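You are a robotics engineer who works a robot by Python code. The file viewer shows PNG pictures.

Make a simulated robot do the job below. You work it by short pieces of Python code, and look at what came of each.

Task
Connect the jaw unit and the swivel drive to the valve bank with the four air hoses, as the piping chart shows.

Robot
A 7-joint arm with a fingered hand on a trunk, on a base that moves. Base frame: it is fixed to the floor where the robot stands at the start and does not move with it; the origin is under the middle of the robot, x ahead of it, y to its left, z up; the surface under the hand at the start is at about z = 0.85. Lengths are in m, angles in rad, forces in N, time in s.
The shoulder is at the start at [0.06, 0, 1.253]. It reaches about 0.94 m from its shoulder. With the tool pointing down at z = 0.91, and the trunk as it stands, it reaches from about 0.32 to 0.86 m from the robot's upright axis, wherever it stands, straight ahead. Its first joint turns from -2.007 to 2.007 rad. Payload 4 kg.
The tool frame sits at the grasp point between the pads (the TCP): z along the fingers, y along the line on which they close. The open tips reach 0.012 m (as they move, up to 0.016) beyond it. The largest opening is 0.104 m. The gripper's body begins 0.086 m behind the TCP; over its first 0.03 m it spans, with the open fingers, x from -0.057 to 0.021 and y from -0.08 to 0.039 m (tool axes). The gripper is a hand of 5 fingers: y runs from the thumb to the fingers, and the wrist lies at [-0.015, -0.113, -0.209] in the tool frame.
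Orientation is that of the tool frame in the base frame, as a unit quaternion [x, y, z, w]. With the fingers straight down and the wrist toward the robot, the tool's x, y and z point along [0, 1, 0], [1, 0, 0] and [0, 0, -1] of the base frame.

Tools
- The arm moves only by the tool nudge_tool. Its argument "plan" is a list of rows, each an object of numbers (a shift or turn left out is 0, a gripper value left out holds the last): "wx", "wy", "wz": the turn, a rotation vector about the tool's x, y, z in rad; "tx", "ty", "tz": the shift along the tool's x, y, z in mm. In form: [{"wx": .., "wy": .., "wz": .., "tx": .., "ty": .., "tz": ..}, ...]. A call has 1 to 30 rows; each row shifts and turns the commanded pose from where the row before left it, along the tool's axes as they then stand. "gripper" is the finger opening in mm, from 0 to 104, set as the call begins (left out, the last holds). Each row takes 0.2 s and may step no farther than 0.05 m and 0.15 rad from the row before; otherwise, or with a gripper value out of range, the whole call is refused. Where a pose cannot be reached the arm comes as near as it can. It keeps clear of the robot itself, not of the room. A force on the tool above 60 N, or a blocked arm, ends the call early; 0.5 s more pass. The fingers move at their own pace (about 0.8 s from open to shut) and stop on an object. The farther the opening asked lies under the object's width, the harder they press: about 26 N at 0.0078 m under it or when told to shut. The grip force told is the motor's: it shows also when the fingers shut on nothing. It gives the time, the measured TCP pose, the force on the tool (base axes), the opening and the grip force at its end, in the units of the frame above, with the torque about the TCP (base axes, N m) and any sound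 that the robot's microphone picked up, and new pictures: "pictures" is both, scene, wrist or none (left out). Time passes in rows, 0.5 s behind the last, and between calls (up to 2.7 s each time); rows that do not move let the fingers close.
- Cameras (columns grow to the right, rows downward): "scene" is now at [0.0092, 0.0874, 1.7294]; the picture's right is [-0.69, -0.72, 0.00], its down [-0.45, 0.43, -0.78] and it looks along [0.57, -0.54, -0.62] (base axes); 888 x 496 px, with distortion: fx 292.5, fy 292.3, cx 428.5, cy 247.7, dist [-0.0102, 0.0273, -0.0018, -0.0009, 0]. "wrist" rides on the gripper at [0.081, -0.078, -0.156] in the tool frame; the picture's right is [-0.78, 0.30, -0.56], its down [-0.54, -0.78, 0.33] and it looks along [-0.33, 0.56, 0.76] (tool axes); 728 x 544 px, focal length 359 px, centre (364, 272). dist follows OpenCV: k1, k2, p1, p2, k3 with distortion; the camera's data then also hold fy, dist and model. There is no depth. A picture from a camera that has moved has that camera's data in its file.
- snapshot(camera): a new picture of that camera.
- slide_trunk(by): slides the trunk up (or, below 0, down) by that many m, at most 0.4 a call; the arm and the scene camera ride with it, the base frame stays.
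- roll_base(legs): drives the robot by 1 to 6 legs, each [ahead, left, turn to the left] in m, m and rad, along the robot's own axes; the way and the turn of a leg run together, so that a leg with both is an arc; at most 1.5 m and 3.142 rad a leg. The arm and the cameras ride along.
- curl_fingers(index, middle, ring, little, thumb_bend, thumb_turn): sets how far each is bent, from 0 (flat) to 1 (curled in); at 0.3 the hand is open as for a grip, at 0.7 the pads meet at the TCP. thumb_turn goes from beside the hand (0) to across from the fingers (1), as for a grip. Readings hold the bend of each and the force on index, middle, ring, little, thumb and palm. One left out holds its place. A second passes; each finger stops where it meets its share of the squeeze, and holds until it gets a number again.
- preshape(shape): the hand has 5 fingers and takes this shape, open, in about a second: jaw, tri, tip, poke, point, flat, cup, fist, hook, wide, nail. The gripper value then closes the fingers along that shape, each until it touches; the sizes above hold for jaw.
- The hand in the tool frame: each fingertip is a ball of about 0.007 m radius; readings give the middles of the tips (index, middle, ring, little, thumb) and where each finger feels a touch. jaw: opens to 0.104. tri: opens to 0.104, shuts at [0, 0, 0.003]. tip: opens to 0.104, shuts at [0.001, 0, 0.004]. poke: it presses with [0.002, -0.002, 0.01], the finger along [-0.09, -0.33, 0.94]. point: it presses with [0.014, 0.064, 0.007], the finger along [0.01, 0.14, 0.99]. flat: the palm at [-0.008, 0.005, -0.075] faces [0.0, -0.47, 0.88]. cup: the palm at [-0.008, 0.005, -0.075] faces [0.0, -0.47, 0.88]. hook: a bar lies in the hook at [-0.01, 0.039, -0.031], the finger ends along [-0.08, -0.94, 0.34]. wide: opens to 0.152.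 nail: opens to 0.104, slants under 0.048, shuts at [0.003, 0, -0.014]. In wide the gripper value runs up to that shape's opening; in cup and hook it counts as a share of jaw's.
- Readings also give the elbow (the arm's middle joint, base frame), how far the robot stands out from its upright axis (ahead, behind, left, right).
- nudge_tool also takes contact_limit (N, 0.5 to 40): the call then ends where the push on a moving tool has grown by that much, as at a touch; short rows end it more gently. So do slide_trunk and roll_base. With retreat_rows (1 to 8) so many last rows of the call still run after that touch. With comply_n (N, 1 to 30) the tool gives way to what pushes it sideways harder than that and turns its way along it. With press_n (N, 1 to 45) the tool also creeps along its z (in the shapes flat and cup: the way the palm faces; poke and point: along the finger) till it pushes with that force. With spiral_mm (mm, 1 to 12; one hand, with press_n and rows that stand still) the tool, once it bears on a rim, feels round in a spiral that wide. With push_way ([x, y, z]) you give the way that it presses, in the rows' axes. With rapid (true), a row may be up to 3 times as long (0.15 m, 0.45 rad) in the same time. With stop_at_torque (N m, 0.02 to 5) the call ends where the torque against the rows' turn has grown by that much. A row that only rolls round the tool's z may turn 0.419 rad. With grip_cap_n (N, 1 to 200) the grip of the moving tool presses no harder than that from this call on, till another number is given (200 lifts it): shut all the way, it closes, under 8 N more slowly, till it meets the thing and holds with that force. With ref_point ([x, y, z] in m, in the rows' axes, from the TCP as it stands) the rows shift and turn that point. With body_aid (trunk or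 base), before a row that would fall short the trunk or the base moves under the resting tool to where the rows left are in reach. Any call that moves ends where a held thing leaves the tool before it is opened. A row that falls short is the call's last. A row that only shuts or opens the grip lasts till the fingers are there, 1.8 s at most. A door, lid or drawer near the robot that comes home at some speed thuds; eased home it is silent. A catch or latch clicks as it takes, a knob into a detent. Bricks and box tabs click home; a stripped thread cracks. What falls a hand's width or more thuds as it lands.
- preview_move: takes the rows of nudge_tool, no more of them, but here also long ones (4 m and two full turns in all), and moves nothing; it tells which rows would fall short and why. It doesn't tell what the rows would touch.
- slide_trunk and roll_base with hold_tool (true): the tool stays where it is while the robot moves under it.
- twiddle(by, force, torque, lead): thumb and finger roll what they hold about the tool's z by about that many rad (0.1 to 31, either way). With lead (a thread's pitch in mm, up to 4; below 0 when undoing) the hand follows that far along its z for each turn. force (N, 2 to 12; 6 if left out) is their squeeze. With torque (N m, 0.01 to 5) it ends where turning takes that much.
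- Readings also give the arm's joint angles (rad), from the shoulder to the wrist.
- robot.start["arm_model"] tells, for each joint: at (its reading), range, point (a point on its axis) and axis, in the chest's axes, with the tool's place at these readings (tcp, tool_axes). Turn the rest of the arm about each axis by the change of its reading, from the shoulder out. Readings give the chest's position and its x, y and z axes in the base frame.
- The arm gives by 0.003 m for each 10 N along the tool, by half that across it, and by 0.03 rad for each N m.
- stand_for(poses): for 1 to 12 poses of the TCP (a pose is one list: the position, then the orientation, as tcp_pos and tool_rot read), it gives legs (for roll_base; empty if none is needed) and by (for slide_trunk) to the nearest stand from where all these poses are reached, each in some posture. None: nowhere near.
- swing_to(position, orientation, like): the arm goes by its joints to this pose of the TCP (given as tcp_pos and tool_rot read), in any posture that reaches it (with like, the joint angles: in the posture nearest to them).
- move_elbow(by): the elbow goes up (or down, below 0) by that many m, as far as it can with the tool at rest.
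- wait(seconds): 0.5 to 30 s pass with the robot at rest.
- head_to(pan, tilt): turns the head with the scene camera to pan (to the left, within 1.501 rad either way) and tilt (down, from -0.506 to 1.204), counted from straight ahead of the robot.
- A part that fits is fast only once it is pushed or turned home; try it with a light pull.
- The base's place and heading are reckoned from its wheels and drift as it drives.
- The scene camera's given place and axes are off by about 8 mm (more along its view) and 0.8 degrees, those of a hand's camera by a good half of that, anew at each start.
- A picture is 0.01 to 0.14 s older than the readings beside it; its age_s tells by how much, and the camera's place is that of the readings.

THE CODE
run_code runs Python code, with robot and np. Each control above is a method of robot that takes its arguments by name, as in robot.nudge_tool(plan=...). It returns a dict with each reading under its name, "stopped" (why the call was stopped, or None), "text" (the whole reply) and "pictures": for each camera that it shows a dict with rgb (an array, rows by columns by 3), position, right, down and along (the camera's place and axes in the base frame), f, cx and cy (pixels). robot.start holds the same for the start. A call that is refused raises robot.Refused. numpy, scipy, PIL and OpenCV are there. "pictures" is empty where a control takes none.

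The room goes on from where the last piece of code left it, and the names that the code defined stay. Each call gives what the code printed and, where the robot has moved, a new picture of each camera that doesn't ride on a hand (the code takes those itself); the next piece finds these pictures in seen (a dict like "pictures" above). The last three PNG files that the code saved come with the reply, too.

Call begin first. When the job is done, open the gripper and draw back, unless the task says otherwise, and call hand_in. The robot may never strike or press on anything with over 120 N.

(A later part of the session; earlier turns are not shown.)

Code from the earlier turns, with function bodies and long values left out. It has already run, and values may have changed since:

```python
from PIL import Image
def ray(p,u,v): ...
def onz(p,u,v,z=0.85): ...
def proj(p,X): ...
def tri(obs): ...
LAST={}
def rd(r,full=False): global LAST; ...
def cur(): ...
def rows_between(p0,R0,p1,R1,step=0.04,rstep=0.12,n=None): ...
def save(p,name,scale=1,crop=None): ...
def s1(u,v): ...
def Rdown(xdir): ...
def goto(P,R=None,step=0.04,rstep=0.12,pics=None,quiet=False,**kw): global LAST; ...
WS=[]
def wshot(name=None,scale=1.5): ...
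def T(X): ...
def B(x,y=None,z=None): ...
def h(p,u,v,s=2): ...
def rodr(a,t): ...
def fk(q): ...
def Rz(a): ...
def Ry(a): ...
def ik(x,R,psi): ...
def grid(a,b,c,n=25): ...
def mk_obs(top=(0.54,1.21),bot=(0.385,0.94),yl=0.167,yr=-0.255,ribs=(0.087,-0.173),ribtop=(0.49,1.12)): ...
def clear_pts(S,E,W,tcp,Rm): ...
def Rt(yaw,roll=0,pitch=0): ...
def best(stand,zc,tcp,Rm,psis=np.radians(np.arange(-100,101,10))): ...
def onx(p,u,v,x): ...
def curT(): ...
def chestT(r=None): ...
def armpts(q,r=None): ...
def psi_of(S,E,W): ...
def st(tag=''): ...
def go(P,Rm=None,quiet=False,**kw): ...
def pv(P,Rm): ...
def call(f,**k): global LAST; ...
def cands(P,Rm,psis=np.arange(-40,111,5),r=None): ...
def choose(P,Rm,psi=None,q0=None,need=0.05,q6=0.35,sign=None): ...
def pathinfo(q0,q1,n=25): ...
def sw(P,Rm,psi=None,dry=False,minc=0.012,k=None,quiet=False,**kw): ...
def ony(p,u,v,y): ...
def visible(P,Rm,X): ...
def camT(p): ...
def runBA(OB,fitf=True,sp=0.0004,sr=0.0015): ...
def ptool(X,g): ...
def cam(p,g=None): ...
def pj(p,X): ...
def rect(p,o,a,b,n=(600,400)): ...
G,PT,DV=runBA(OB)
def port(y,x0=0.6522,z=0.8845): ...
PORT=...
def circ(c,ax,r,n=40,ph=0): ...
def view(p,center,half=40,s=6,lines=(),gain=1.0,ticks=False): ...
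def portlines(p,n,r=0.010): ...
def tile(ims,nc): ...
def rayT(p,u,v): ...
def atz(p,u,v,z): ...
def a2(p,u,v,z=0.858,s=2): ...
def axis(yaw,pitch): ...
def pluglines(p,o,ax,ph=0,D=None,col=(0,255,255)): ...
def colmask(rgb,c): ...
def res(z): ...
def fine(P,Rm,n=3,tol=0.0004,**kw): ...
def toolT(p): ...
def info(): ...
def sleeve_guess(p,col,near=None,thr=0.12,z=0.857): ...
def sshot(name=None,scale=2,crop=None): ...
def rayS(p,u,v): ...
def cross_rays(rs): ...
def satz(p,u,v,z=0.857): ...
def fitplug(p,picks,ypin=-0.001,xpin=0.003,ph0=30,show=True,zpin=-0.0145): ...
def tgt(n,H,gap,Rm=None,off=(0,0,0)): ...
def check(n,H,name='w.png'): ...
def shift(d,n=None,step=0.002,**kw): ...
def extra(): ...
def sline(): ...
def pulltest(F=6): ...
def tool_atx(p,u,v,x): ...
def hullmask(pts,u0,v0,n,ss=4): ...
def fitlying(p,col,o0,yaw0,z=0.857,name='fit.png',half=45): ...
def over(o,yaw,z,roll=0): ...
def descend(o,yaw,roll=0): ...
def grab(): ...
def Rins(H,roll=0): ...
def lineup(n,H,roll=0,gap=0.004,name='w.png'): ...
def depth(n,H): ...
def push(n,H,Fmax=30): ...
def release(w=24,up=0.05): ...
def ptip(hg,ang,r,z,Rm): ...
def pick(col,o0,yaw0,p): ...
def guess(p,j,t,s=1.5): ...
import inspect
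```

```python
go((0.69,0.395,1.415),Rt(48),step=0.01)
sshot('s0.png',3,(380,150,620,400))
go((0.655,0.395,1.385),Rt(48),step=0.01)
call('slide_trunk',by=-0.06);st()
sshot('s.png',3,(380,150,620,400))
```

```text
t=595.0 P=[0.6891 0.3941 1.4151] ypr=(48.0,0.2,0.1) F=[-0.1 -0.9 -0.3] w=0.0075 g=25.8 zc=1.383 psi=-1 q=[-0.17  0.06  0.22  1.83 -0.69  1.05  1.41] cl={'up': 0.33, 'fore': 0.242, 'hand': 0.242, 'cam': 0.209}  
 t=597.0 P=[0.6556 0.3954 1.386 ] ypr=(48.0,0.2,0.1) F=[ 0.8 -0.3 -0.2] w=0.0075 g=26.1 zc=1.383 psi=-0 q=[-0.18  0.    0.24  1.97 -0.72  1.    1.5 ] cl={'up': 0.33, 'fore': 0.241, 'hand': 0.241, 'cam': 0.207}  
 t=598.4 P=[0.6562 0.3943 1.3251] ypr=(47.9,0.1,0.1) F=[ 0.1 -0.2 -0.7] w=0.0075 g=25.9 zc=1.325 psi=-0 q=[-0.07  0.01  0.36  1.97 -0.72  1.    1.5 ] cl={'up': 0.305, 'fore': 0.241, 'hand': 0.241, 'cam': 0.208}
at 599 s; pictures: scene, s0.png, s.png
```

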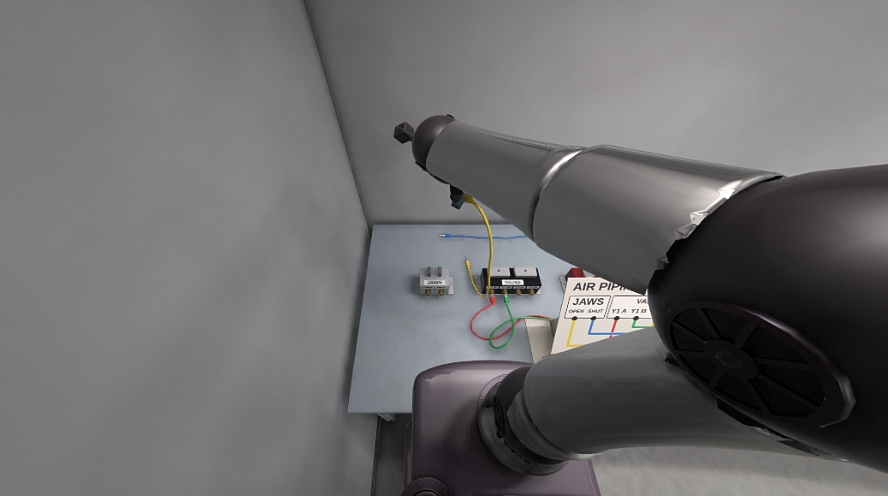

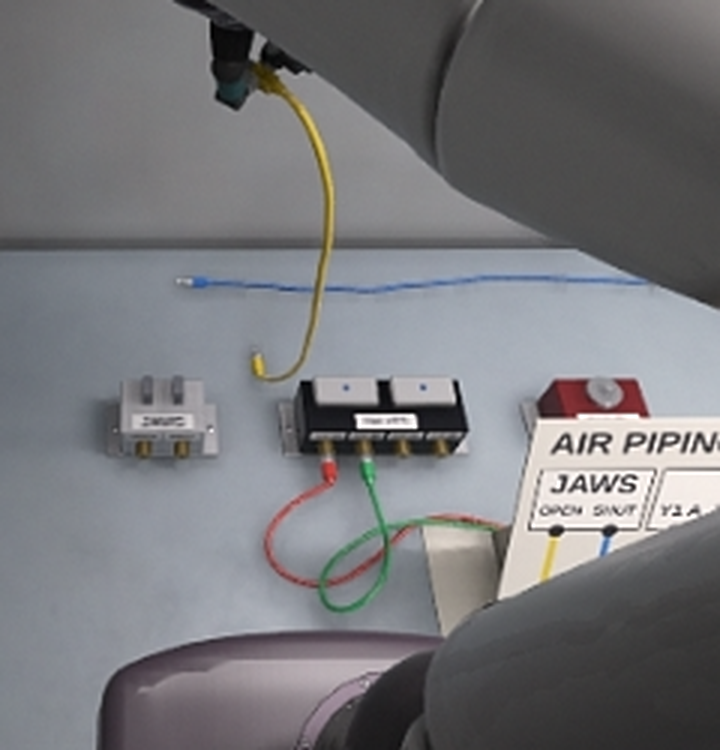

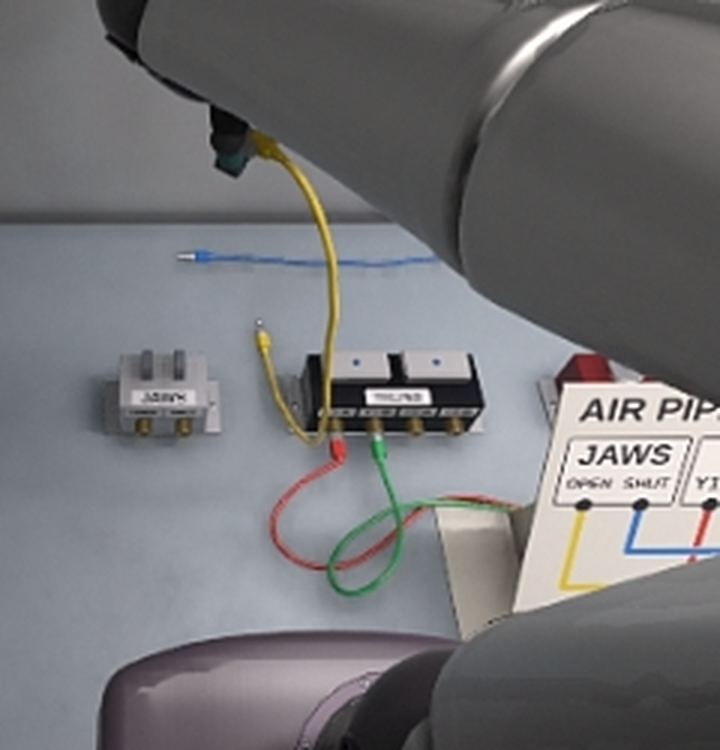

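```python
go((0.61,0.42,1.25),Rt(45),step=0.01)
go((0.60,0.39,1.16),Rt(35),step=0.01)
sshot('s.png',3,(380,150,620,400))
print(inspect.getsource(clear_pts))
for P,Rm in [((0.60,0.30,1.06),Rt(15)),((0.60,0.22,0.97),Rt(0,-10)),((0.607,0.174,0.90),Rt(0,-15)),((0.607,0.174,0.872),Rt(0,-15))]:
    cs=cands(P,Rm,np.arange(-20,100,10))
    print(P)
    for k in cs:
        if k['mg']>0.15: print('  ',int(k['psi']),k['q'].round(2),{a:round(b,3) for a,b in k['cl'].items()})
```

```text
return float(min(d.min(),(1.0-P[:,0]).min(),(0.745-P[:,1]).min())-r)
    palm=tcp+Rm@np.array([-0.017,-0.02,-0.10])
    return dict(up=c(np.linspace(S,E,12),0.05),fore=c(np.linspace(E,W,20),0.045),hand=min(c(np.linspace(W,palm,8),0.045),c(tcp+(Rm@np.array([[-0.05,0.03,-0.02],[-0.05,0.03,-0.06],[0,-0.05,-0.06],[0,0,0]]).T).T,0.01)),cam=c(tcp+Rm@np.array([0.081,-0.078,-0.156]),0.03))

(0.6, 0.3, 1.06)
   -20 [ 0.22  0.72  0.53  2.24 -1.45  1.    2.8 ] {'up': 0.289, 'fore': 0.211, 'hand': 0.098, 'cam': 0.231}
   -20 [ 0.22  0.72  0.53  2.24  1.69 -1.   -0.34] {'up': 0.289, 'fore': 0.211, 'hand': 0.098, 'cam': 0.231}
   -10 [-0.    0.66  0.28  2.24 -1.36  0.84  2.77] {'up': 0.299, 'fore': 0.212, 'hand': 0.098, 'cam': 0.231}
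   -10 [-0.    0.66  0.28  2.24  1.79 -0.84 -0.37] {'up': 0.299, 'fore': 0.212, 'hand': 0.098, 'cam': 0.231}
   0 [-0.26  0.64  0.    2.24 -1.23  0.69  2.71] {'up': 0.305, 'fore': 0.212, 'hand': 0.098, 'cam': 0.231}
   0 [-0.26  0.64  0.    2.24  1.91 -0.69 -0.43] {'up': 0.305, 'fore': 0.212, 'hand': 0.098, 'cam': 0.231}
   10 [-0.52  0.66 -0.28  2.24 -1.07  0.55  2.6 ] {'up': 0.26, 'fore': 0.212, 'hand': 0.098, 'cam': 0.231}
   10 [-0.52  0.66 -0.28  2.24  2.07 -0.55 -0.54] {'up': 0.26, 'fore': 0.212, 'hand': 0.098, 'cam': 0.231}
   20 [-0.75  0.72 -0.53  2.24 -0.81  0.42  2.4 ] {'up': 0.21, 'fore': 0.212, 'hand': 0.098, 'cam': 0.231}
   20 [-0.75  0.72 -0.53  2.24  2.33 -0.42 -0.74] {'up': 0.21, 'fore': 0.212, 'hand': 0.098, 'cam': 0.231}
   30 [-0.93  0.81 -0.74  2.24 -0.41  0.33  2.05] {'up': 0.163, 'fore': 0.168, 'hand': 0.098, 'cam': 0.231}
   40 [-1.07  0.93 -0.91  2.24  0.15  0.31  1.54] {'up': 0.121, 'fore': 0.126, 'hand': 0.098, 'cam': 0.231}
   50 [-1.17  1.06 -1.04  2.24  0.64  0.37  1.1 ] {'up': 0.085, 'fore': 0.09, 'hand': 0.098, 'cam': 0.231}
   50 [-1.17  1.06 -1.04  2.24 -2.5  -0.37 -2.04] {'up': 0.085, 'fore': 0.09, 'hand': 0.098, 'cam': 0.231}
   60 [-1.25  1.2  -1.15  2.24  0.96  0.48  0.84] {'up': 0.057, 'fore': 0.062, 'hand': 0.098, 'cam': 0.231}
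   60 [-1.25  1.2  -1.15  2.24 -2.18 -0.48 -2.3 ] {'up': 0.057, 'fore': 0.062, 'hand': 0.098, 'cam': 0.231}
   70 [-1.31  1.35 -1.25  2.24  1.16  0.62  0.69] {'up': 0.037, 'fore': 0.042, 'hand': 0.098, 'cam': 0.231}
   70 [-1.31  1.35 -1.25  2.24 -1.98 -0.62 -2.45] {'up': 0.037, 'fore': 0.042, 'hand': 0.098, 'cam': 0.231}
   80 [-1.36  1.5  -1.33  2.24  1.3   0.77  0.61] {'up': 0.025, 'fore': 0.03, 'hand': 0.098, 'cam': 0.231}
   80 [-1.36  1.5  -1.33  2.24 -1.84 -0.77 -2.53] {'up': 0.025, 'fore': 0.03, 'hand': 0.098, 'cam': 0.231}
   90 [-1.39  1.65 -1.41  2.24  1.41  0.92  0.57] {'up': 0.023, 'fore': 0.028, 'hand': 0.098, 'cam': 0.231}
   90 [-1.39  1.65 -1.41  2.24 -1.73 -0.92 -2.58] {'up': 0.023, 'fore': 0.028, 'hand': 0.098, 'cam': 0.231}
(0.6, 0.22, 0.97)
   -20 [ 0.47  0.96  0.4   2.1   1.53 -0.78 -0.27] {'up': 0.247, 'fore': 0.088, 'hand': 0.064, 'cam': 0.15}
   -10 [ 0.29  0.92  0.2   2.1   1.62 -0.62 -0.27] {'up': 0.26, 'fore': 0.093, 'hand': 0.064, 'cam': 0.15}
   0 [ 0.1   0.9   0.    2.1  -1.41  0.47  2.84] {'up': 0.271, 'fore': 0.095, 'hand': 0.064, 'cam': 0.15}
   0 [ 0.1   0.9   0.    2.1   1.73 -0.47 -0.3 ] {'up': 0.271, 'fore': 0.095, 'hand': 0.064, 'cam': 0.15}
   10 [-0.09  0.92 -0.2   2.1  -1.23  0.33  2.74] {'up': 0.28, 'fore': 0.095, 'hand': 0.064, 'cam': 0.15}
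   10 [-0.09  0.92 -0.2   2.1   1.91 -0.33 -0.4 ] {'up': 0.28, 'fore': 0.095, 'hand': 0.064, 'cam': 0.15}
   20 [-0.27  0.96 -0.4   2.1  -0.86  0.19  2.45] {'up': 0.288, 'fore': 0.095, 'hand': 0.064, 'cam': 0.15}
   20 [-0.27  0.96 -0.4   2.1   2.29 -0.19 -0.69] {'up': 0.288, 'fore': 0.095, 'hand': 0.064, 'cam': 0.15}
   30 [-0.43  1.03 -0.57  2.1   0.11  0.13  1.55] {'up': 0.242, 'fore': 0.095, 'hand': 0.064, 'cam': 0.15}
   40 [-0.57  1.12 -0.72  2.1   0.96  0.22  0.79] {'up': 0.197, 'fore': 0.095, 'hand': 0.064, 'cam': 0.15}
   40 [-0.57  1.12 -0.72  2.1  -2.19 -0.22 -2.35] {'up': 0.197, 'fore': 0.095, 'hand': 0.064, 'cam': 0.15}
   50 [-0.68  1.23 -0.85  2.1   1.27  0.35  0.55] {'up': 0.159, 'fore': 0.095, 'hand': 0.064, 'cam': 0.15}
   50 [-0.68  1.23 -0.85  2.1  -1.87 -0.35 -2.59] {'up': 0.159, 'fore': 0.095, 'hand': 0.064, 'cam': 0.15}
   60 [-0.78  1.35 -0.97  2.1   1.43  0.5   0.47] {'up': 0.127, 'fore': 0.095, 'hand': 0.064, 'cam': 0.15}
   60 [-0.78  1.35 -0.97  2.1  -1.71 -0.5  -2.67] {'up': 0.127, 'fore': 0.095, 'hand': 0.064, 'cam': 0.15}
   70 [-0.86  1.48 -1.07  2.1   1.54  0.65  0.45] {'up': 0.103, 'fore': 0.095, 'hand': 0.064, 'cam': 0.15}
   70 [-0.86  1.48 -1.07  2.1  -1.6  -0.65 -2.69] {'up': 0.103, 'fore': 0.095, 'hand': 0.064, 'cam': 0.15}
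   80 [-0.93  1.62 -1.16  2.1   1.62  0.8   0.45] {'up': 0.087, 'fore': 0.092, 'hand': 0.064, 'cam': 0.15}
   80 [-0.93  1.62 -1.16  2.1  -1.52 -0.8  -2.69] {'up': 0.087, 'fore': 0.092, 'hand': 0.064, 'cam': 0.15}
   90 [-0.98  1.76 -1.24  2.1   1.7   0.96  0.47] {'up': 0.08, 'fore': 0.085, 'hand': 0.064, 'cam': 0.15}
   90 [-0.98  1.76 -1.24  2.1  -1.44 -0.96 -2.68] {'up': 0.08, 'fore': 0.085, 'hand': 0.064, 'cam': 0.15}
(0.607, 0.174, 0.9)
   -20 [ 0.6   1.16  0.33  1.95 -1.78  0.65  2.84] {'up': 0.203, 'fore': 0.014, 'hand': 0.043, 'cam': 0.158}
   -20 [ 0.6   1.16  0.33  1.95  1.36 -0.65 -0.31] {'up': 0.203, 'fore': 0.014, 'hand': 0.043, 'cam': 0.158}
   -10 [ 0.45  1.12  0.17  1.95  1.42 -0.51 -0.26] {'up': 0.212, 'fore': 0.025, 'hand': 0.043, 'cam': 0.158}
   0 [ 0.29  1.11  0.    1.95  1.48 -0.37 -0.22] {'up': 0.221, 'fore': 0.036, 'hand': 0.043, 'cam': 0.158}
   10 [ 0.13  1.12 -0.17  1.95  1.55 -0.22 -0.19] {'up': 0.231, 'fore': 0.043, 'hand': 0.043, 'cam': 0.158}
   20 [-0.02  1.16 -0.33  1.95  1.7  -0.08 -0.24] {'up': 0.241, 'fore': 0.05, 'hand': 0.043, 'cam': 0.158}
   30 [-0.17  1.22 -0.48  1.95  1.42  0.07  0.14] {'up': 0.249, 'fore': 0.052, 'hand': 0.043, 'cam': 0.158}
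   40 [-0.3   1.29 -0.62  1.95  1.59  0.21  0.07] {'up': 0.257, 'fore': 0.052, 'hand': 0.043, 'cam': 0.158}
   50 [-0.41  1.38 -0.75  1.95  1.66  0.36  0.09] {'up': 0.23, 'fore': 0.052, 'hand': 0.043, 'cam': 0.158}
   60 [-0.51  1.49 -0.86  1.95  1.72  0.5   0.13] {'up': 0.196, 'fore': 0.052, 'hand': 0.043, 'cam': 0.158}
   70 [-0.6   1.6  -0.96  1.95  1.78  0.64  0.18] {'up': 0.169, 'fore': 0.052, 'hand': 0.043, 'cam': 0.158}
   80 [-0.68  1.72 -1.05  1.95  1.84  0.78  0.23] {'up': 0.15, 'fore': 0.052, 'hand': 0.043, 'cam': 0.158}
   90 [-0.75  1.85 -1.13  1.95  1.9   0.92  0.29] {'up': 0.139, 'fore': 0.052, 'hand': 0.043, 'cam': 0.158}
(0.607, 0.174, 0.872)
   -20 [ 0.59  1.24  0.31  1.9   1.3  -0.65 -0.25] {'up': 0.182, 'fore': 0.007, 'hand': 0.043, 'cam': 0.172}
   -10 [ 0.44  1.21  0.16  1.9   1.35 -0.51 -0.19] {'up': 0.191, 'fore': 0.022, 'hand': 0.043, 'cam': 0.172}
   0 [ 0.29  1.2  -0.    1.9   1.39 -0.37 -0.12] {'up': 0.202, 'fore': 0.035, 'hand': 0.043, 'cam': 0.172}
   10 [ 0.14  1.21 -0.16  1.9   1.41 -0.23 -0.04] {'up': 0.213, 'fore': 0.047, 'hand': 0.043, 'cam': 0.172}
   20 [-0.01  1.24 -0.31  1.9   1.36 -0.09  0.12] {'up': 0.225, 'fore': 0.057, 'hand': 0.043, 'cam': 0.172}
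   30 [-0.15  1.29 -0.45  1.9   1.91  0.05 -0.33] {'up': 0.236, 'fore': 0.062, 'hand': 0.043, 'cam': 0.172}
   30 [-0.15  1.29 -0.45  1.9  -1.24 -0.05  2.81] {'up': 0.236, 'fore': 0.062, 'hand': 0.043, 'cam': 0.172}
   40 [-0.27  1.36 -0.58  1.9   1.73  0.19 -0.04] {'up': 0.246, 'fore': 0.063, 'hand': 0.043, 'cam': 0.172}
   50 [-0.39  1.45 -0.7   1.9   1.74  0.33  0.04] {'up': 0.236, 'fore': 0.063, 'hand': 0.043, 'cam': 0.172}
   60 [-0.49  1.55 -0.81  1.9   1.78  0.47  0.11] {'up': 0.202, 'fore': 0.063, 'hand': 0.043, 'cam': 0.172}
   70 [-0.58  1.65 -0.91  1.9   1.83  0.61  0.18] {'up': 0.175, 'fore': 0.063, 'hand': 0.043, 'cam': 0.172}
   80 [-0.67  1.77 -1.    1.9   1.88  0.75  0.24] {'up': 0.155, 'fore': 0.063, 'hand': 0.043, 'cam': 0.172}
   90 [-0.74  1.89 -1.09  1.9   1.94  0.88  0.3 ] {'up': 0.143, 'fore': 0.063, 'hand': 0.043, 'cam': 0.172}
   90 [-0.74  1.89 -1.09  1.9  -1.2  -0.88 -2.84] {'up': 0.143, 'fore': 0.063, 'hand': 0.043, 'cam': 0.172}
at 604 s; pictures: scene, s.png
```

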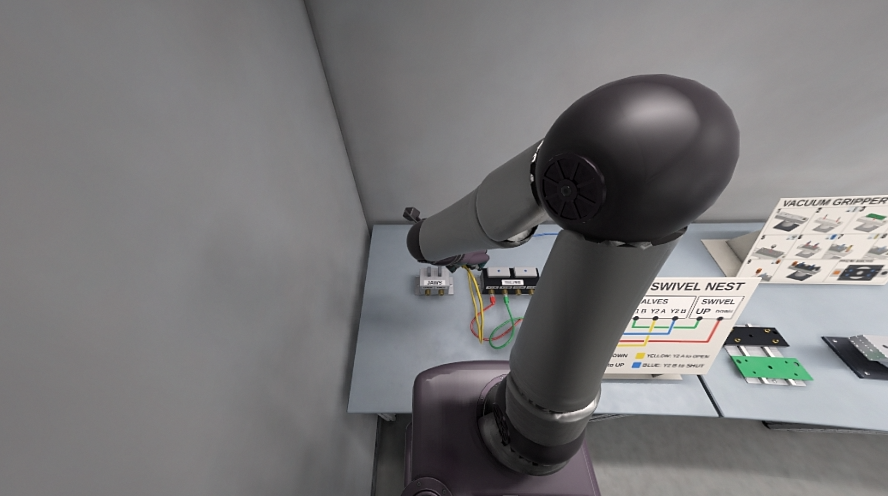

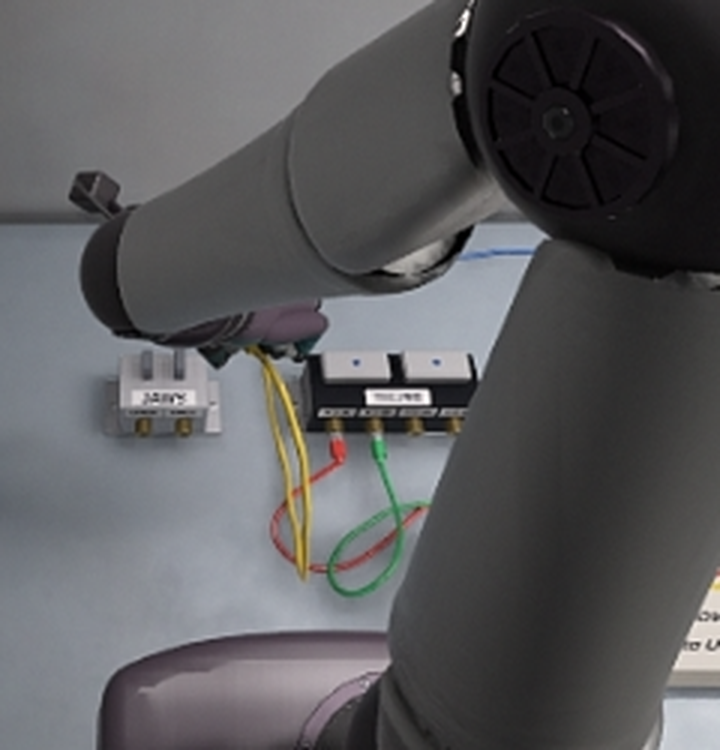

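```python
st()
sw((0.60,0.31,1.08),Rt(18),psi=30,sign=1,q6=0)
sw((0.60,0.26,1.01),Rt(8,-5),psi=55,sign=1)
sshot('s.png',3,(380,150,620,400))
sw((0.607,0.19,0.94),Rt(0,-12),psi=65,sign=1,dry=True);info()
```

```text
t=603.7 P=[0.6001 0.3924 1.1586] ypr=(34.9,-0.3,-0.4) F=[-0.3  0.4 -0.2] w=0.0076 g=25.8 zc=1.325 psi=-5 q=[-0.26  0.31  0.3   2.25 -1.05  0.87  2.31] cl={'up': 0.305, 'fore': 0.223, 'hand': 0.172, 'cam': 0.213}  
plan psi 30 [-1.01  0.76 -0.81  2.26 -0.37  0.35  1.96] {'up': 0.163, 'fore': 0.168, 'hand': 0.103, 'cam': 0.211} zmin 1.068 dev [0.039 0.01  0.04 ]
 t=606.4 P=[0.5994 0.311  1.08  ] ypr=(17.8,-0.1,-0.1) F=[0.5 0.2 0.2] w=0.0076 g=26.7 zc=1.325 psi=31 q=[-1.02  0.76 -0.82  2.26 -0.33  0.35  1.92] cl={'up': 0.159, 'fore': 0.164, 'hand': 0.103, 'cam': 0.243}  
plan psi 55 [-0.97  1.21 -0.99  2.18  1.16  0.4   0.67] {'up': 0.096, 'fore': 0.101, 'hand': 0.079, 'cam': 0.184} zmin 1.010 dev [0.02  0.002 0.005]
 t=609.2 P=[0.6002 0.2603 1.0122] ypr=(8.0,-0.2,-4.9) F=[ 0.2 -0.8 -0.1] w=0.0076 g=26.2 zc=1.325 psi=57 q=[-0.99  1.24 -1.01  2.18  1.19  0.43  0.65] cl={'up': 0.091, 'fore': 0.096, 'hand': 0.08, 'cam': 0.184}  
plan psi 65 [-0.68  1.47 -0.97  2.03  1.61  0.57  0.3 ] {'up': 0.091, 'fore': 0.064, 'hand': 0.057, 'cam': 0.149} zmin 0.940 dev [0.002 0.001 0.001]
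{'gripper_width': 0.0076, 'grasp_force': 26.2, 'finger forces': [23.3, 0.0, 0.0, 0.1, 23.1, 0.0], 'touch': [[0.003, 0.0062, -0.0149], None, None, None, [0.0021, -0.0079, -0.0151]]} [[0.0044, 0.0103, -0.0153], [-0.0084, -0.0026, -0.0578]] [0.0016, -0.0122, -0.0158]
at 609 s; pictures: scene, s.png
```

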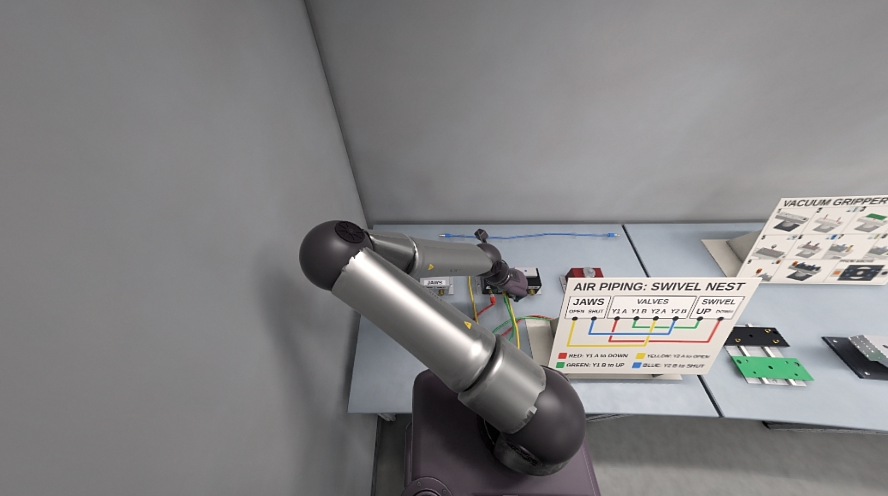

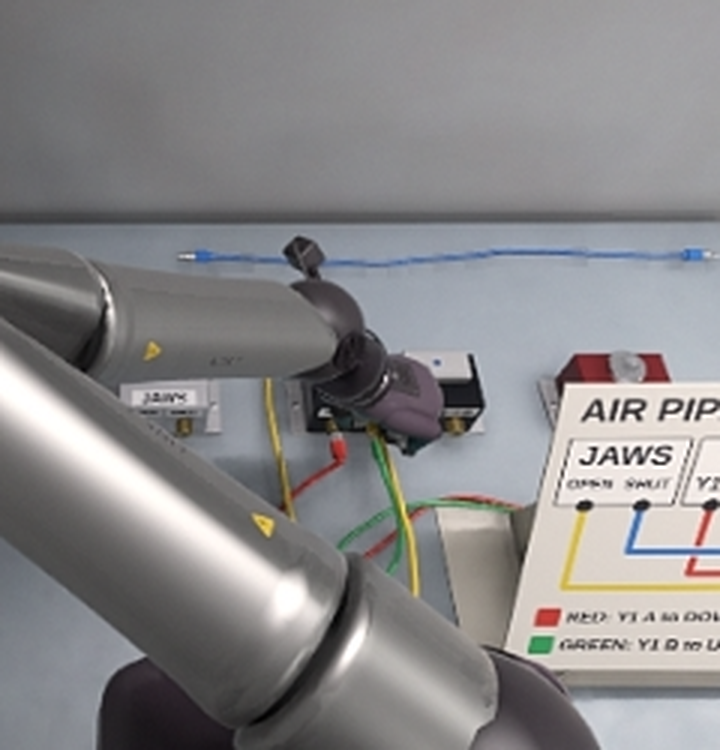

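```python
sw((0.607,0.19,0.945),Rt(0,-12),psi=65,sign=1)
go((0.607,0.178,0.915),Rt(0,-15),step=0.006,contact_limit=4)
info()
p=wshot('w.png',1.3);Image.fromarray(view(p,(355,330),55,9,[],1.6,True)).save('hand.png')
```

```text
plan psi 65 [-0.68  1.46 -0.98  2.04  1.6   0.57  0.3 ] {'up': 0.091, 'fore': 0.063, 'hand': 0.055, 'cam': 0.146} zmin 0.945 dev [0.002 0.001 0.001]
 t=610.7 P=[0.6064 0.1899 0.945 ] ypr=(-0.1,0.1,-12.3) F=[-0.4  0.2 -0.6] w=0.0076 g=26.0 zc=1.326 psi=63 q=[-0.67  1.43 -0.96  2.04  1.59  0.55  0.29] cl={'up': 0.154, 'fore': 0.063, 'hand': 0.054, 'cam': 0.145}  
 t=612.6 P=[0.6076 0.1775 0.917 ] ypr=(0.2,-0.3,-14.7) F=[-0.4  0.4  0.6] w=0.0076 g=26.4 zc=1.327 psi=64 q=[-0.58  1.5  -0.92  1.98  1.7   0.56  0.18] cl={'up': 0.177, 'fore': 0.052, 'hand': 0.047, 'cam': 0.153}  
{'gripper_width': 0.0076, 'grasp_force': 26.4, 'finger forces': [22.4, 0.1, 0.0, 0.0, 22.1, 0.0], 'touch': [[0.0023, 0.0057, -0.0148], None, None, None, [0.0012, -0.0074, -0.0159]]} [[0.0044, 0.0103, -0.0153], [-0.0084, -0.0026, -0.0578]] [0.0021, -0.0119, -0.0155]
wrist shot 96
at 613 s; pictures: scene, w.png, hand.png
```

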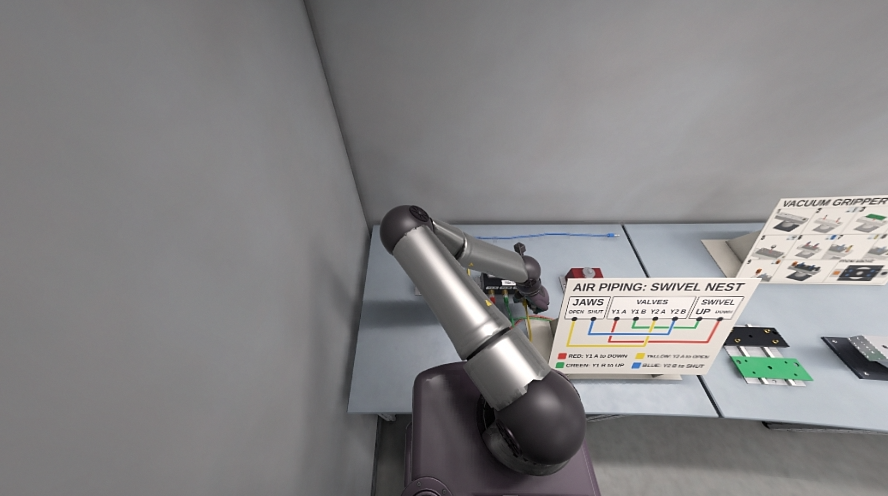

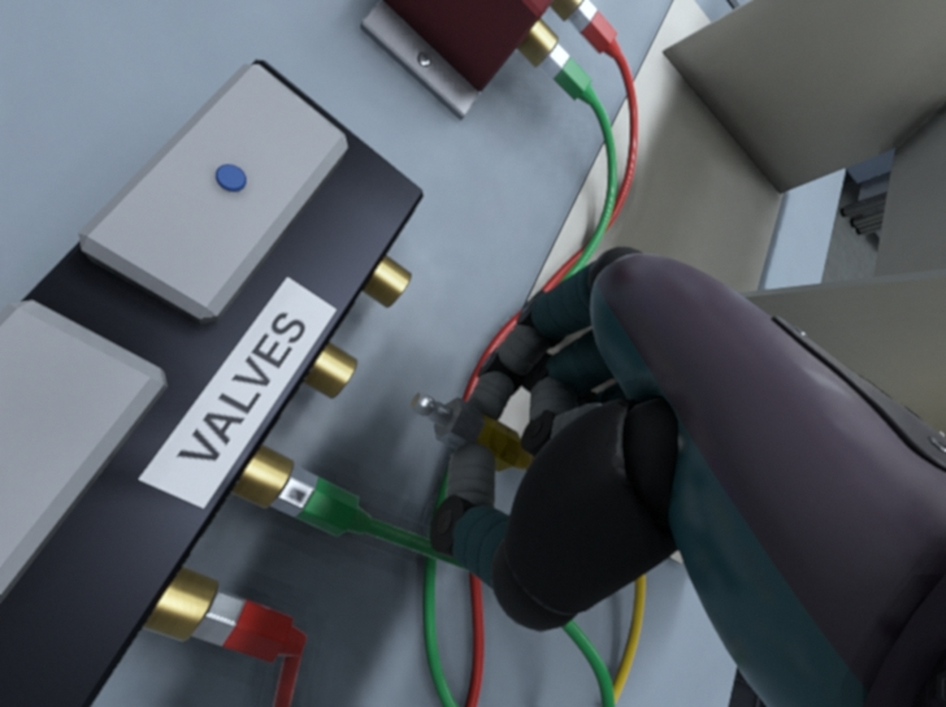

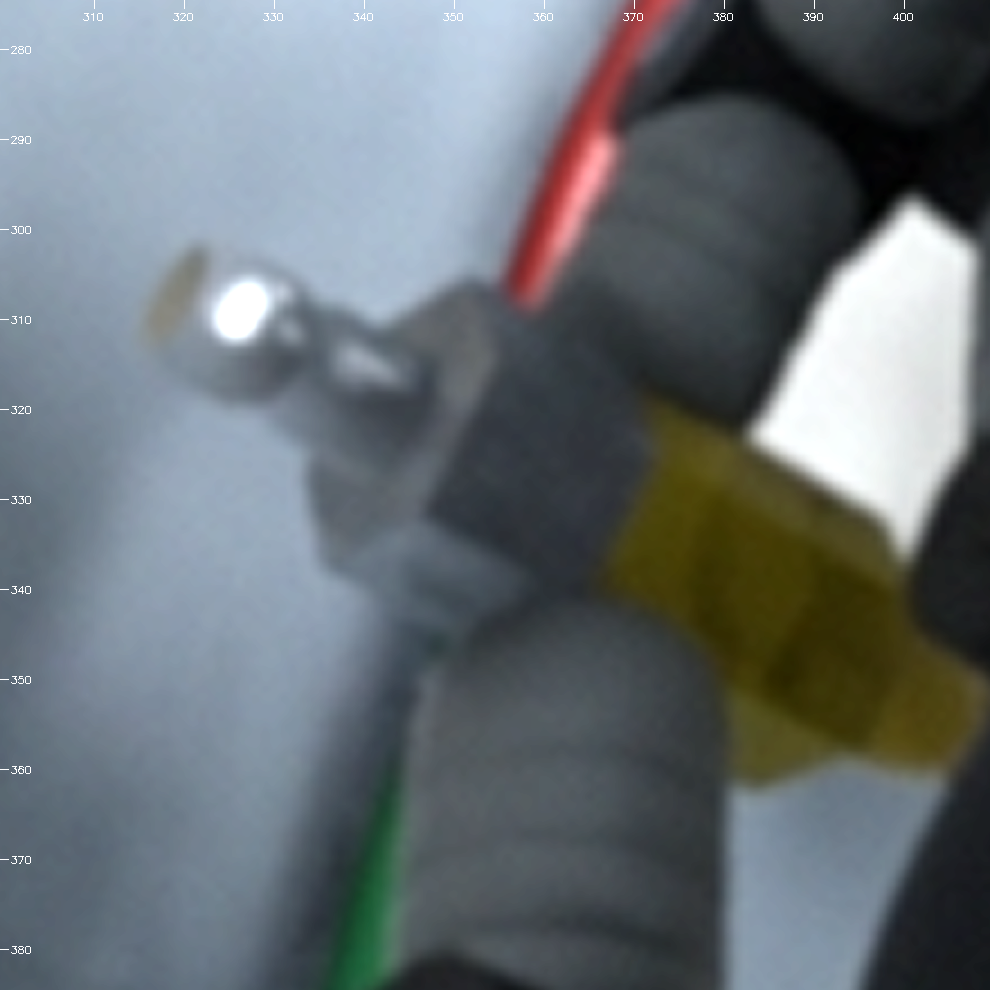

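```python
H=fitplug(WS[-1],dict(ball=(325.3,311),n0=(352,305.3),n1=(355,315),n2=(347,332),n3=(336,338),n4=(333.5,328),j1=(372.5,325),j2=(365.5,340),r0=(398,333),r1=(401,342),r3=(383,362.5)),ypin=-0.0009,ph0=30)
print(tgt('Y2A',H,0.004,Rins(H,-15)))
```

```text
o [ 0.0046 -0.0009 -0.0114] yaw(+y) -3.0 pitch(+z) -1.3 roll 5 ball [ 0.0251 -0.002  -0.0119] res [-0.4 -0.5  0.2  0.2  0.  -0.5 -0.4 -0.5 -0.1  0.1  0.5  0.1  1.   0.3
 -0.2  2.4 -1.1 -1.1  1.  -0.2  0.   1.   0.2  1.6 -1.  -0.2] sd [0.0003 0.0003 0.0006 0.6419 0.9219 1.3469]
(array([0.6186, 0.1766, 0.8734]), array([[ 0.998 , -0.0599, -0.0213],
       [-0.0524, -0.9643,  0.2595],
       [-0.0361, -0.2579, -0.9655]]))
at 613 s; pictures: fit.png
```

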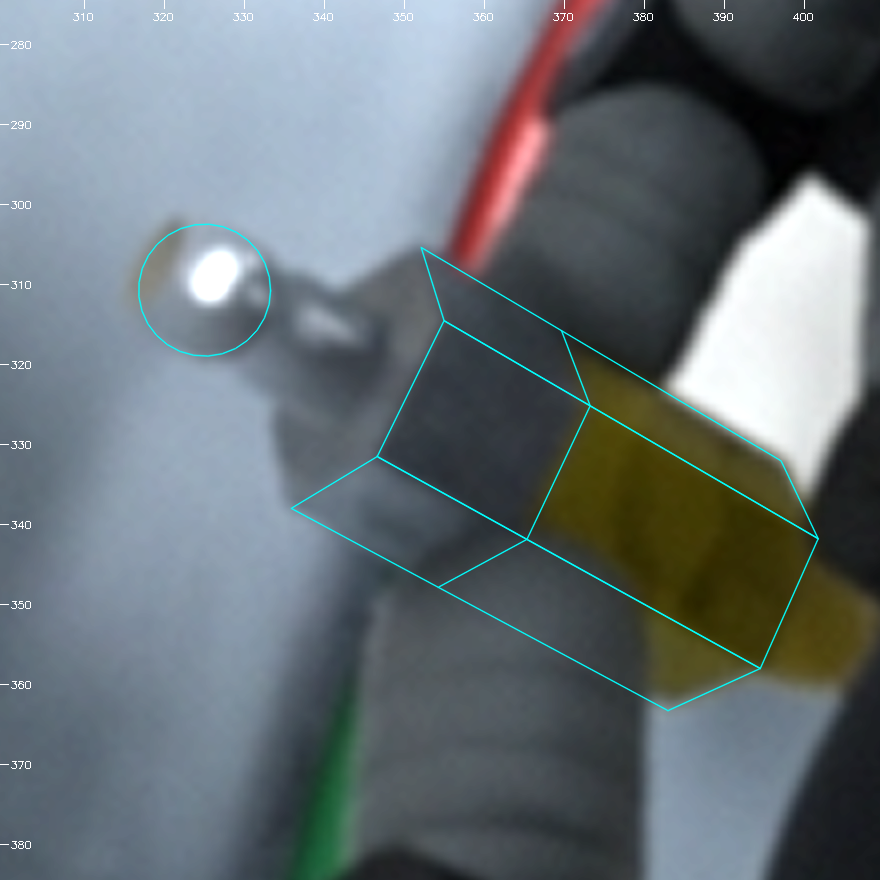

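```python
go((0.607,0.1766,0.885),Rins(H,-15),step=0.005,contact_limit=4)
lineup('Y2A',H,-15);st();info()
```

```text
t=614.6 P=[0.606  0.1764 0.8843] ypr=(-2.8,-1.6,-14.9) F=[-0.2 -0.1 -0.2] w=0.0076 g=25.7 zc=1.327 psi=63 q=[-0.54  1.56 -0.87  1.9   1.65  0.54  0.3 ] cl={'up': 0.187, 'fore': 0.066, 'hand': 0.047, 'cam': 0.171}  
target [0.6186 0.1766 0.8734]
 t=616.5 P=[0.6187 0.1766 0.8721] ypr=(-3.4,-2.3,-15.1) F=[-0.1  0.6 -0.7] w=0.0076 g=26.5 zc=1.317 psi=64 q=[-0.54  1.57 -0.89  1.85  1.56  0.56  0.4 ] cl={'up': 0.189, 'fore': 0.08, 'hand': 0.049, 'cam': 0.185}  
wrist shot 97
err [ 0.8  0.  -1.4]
wrist shot 98
err [ 0.7 -0.2 -1.2]
wrist shot 99
err [-0.7  0.8 -0.4]
wrist shot 100
ball - port (mm) [-6.7  0.9  0.1]
 t=618.3 P=[0.619  0.1774 0.8741] ypr=(-3.4,-2.2,-15.2) F=[ 0.8 -0.3  0.2] w=0.0076 g=25.7 zc=1.317 psi=64 q=[-0.54  1.56 -0.89  1.86  1.56  0.56  0.4 ] cl={'up': 0.189, 'fore': 0.079, 'hand': 0.05, 'cam': 0.185}  
{'gripper_width': 0.0076, 'grasp_force': 25.7, 'finger forces': [22.3, 0.1, 0.0, 0.1, 21.7, 0.0], 'touch': [[0.0031, 0.0056, -0.0148], None, None, None, [0.0027, -0.0075, -0.0152]]} [[0.0038, 0.0089, -0.0142], [-0.0084, -0.0026, -0.0578]] [0.0036, -0.0131, -0.0151]
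at 618 s; pictures: scene, w.png
```

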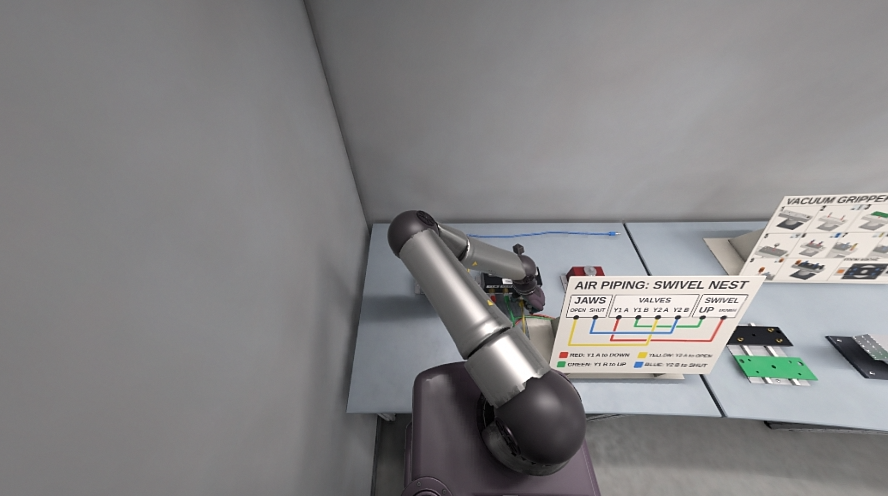

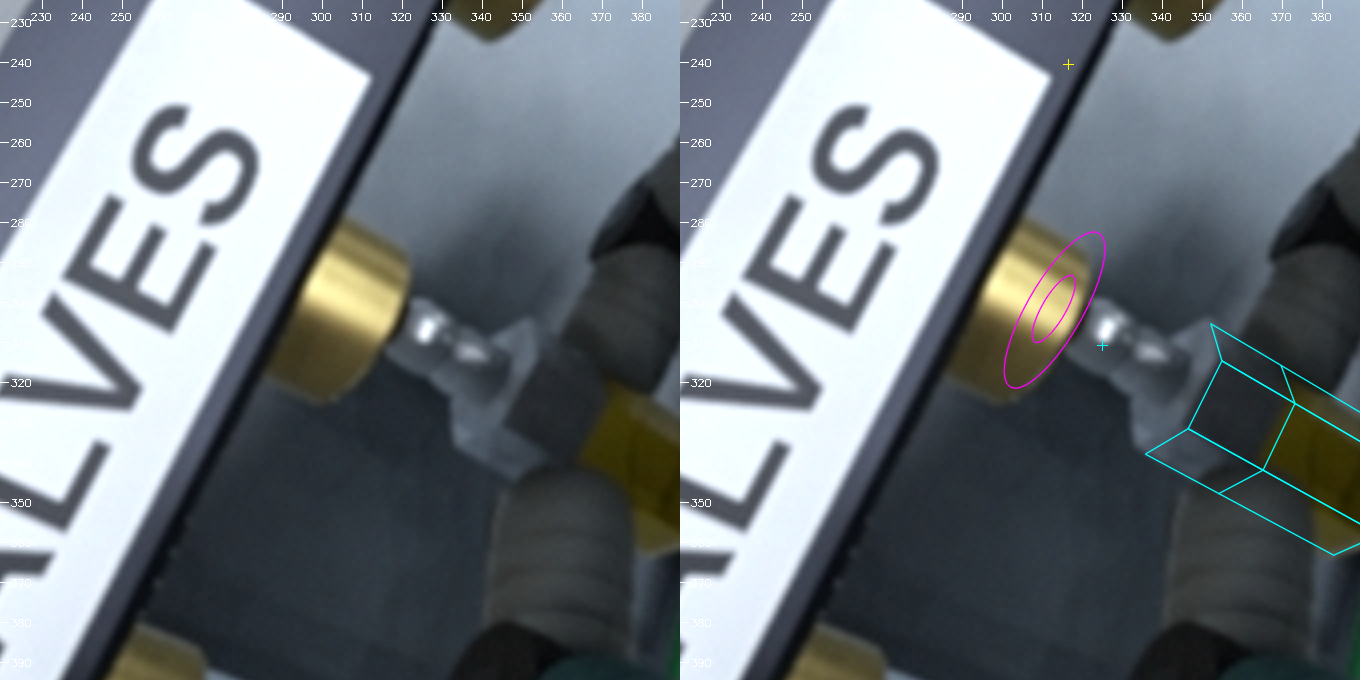

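```python
p=wshot()
print(PT)
ims=[]
for i in (96,97,len(WS)-1):
    p=WS[i];L=[]
    for n in ('Y1A','Y1B','Y2A','Y2B'): L+=portlines(p,n,0.0093)
    c=pj(p,PORT['Y2A']);print(i,c,toolT(p)[0])
    ims.append(view(p,np.ravel(c),115,3,L,1.3,True))
Image.fromarray(np.hstack(ims)).save('w.png')
```

```text
wrist shot 101
{'cb': array([0.5796, 0.1582, 0.8501]), 'cbR': array([ 0.5774, -0.2631,  0.8495]), 'd1': array([0.7159, 0.2411, 0.9329]), 'd2': array([0.7154, 0.1512, 0.9326]), 'j1': array([0.6518, 0.4793, 0.8867]), 'j2': array([0.6526, 0.4344, 0.8846]), 'jBL': array([0.7452, 0.5242, 0.8351]), 'jBR': array([0.7379, 0.3891, 0.8535]), 'jFL': array([0.6711, 0.5239, 0.8499]), 'jFR': array([0.6698, 0.3891, 0.8519]), 'jlBL': array([0.6913, 0.4909, 0.9153]), 'jlBR': array([0.6906, 0.4215, 0.9163]), 'jlFL': array([0.6745, 0.4912, 0.9139]), 'jlFR': array([0.6736, 0.4217, 0.9158]), 'jsL': array([0.7043, 0.5151, 0.8545]), 'r1': array([0.5687, 0.0787, 0.8506]), 'r2': array([ 0.5664, -0.1871,  0.8479]), 'sBL': array([0.7354, 0.0037, 0.851 ]), 'sFL': array([0.6669, 0.0047, 0.853 ]), 'slBL': array([ 0.688 , -0.028 ,  0.9157]), 'slBR': array([ 0.6875, -0.0984,  0.916 ]), 'slFL': array([ 0.6699, -0.0279,  0.9156]), 'slFR': array([ 0.6694, -0.0988,  0.9156]), 'ssL': array([ 0.7011, -0.0041,  0.8543]), 'tc': array([0.9946, 0.7046, 0.8415]), 'v1': array([0.6525, 0.264 , 0.8841]), 'v2': array([0.6525, 0.218 , 0.8818]), 'v3': array([0.652 , 0.1736, 0.8833]), 'vBL': array([0.7374, 0.3084, 0.8521]), 'vFL': array([0.6691, 0.3086, 0.8516]), 'vlBL': array([0.6896, 0.232 , 0.917 ]), 'vlBR': array([0.6896, 0.1612, 0.9167]), 'vlFL': array([0.6719, 0.2314, 0.9157]), 'vlFR': array([0.6712, 0.162 , 0.917 ]), 'vsL': array([0.7032, 0.3002, 0.8548])}
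96 [264.9943 291.3644] [0.6076 0.1771 0.9168]
97 [314.0844 303.0141] [0.62   0.1772 0.872 ]
101 [312.9105 301.6643] [0.6199 0.1777 0.8735]
at 618 s; pictures: none, as the robot has not moved
```

View /tmp/w.png

```text
The path /tmp/w.png does not exist. Please provide a valid path.
```

```python
import os;print(os.getcwd())
Image.fromarray(np.hstack(ims)).save('cmp.png')
```

```text
/workdir/runs/start0
at 618 s; pictures: none, as the robot has not moved
```

View /workdir/runs/start0/cmp.png

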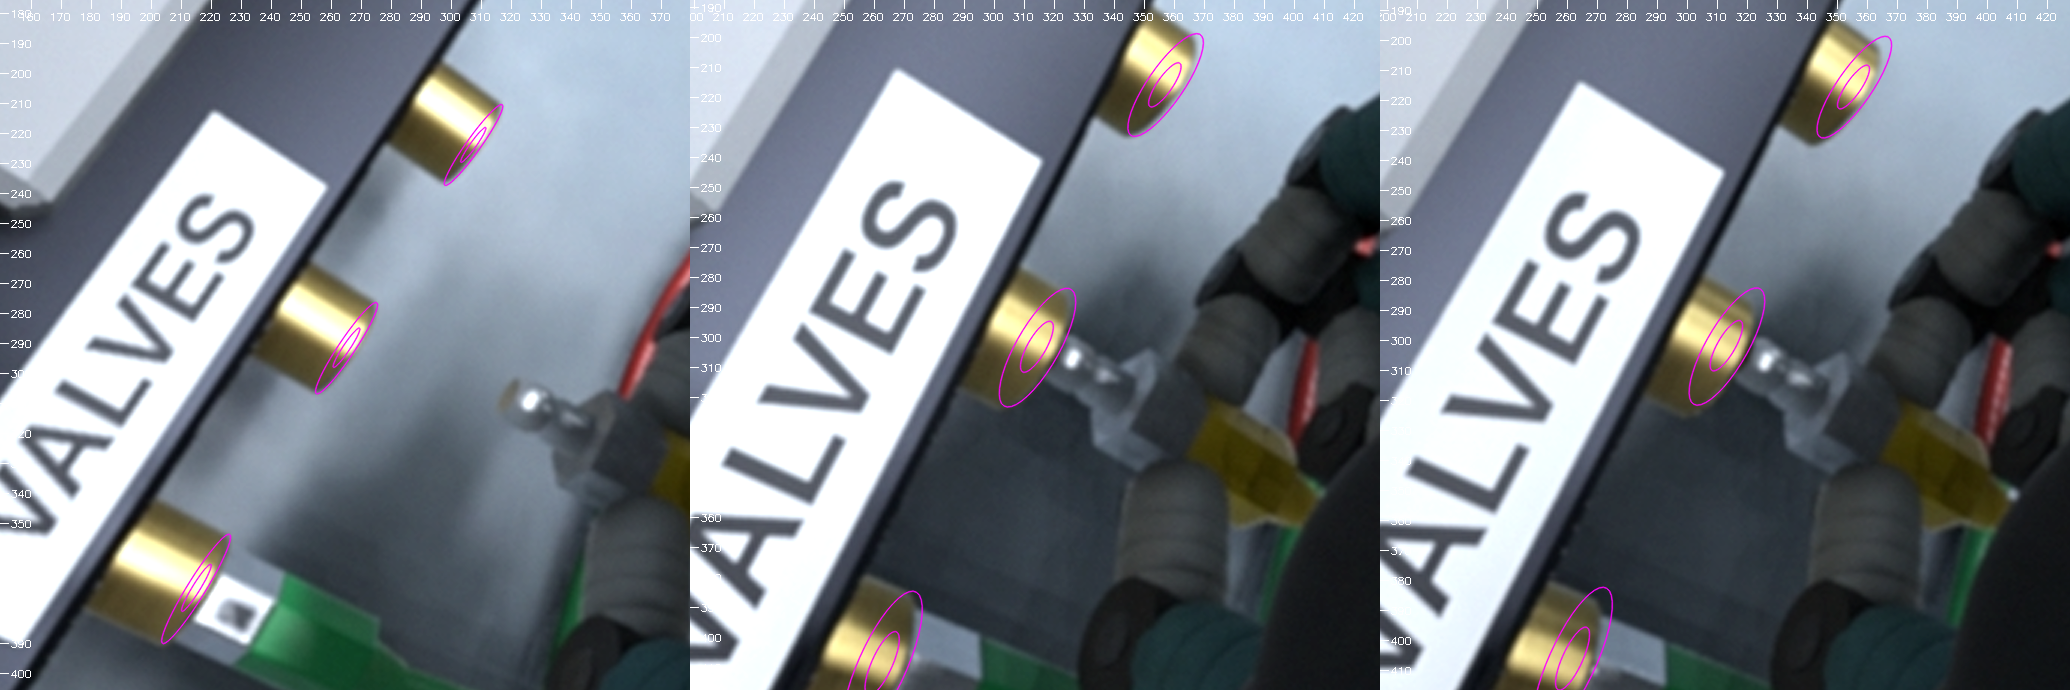

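```python
shift((0,0.0024,0),n=2);sline();check('Y2A',H,'w.png');
```

```text
P=[0.6194 0.1791 0.8746] F=[-0.5 -0.3 -0.7] w=0.0076 g=25.8 ff=(22.3, 21.8) tips=(0.0038, 0.0036)  
wrist shot 102
ball - port (mm) [-6.4  0.4  1.3]
at 619 s; pictures: scene, w.png
```

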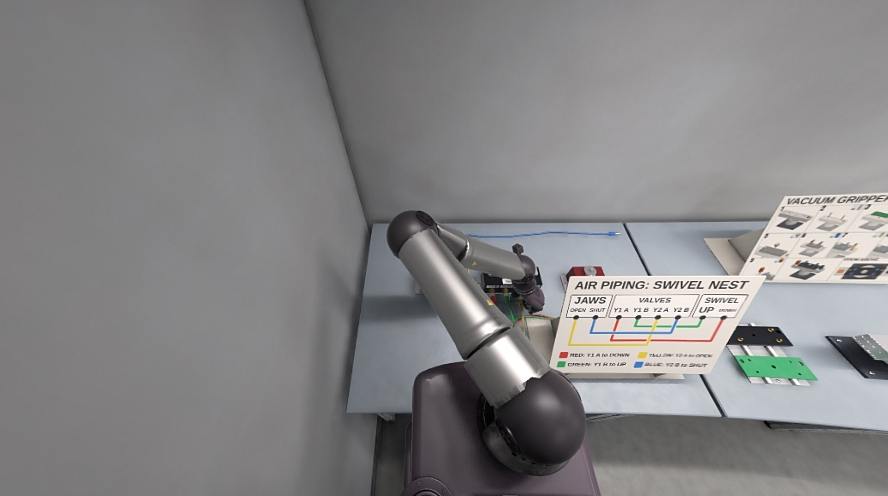

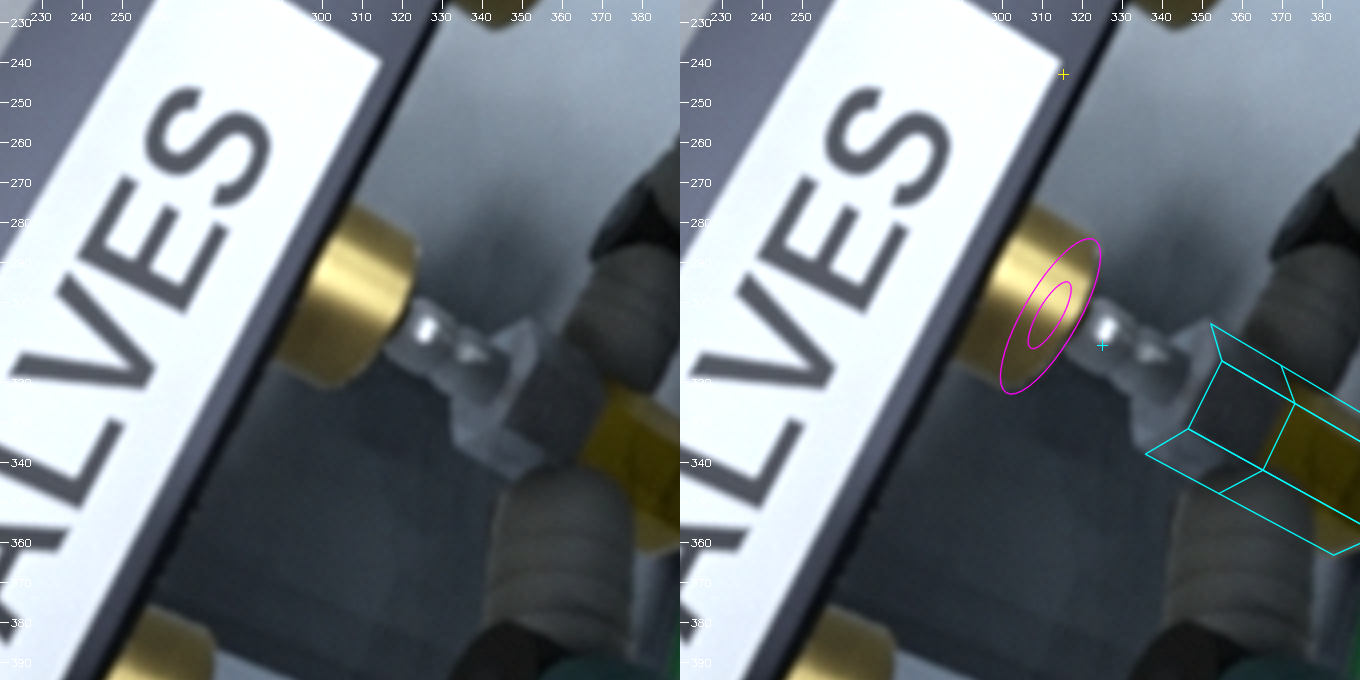

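```python
shift((0,0.0004,-0.001),n=1);ok=push('Y2A',H);print(ok);st()
```

```text
d=-4.8 P=[0.6218 0.1801 0.8736] F=[ 0.3  0.6 -0.1] w=0.0076 g=26.3 ff=(22.3, 21.7) tips=(0.0038, 0.0036)  
d=-4.5 P=[0.6221 0.1798 0.874 ] F=[-0.7  0.4  0. ] w=0.0076 g=26.1 ff=(22.1, 21.5) tips=(0.0038, 0.0036)  
d=-3.9 P=[0.6226 0.1789 0.8726] F=[-5.2  0.   0.9] w=0.0076 g=25.7 ff=(22.4, 21.5) tips=(0.0038, 0.0019)  
d=-3.5 P=[0.623  0.179  0.8728] F=[-8.  -1.7  0.2] w=0.0076 g=25.5 ff=(22.6, 20.7) tips=(0.0039, 0.0019)  
on the rim
False
 t=621.5 P=[0.623  0.179  0.8728] ypr=(-3.4,-2.4,-15.1) F=[-8.  -1.7  0.2] w=0.0076 g=25.5 zc=1.316 psi=64 q=[-0.54  1.57 -0.89  1.84  1.54  0.57  0.43] cl={'up': 0.187, 'fore': 0.085, 'hand': 0.053, 'cam': 0.19}
at 621 s; pictures: scene
```

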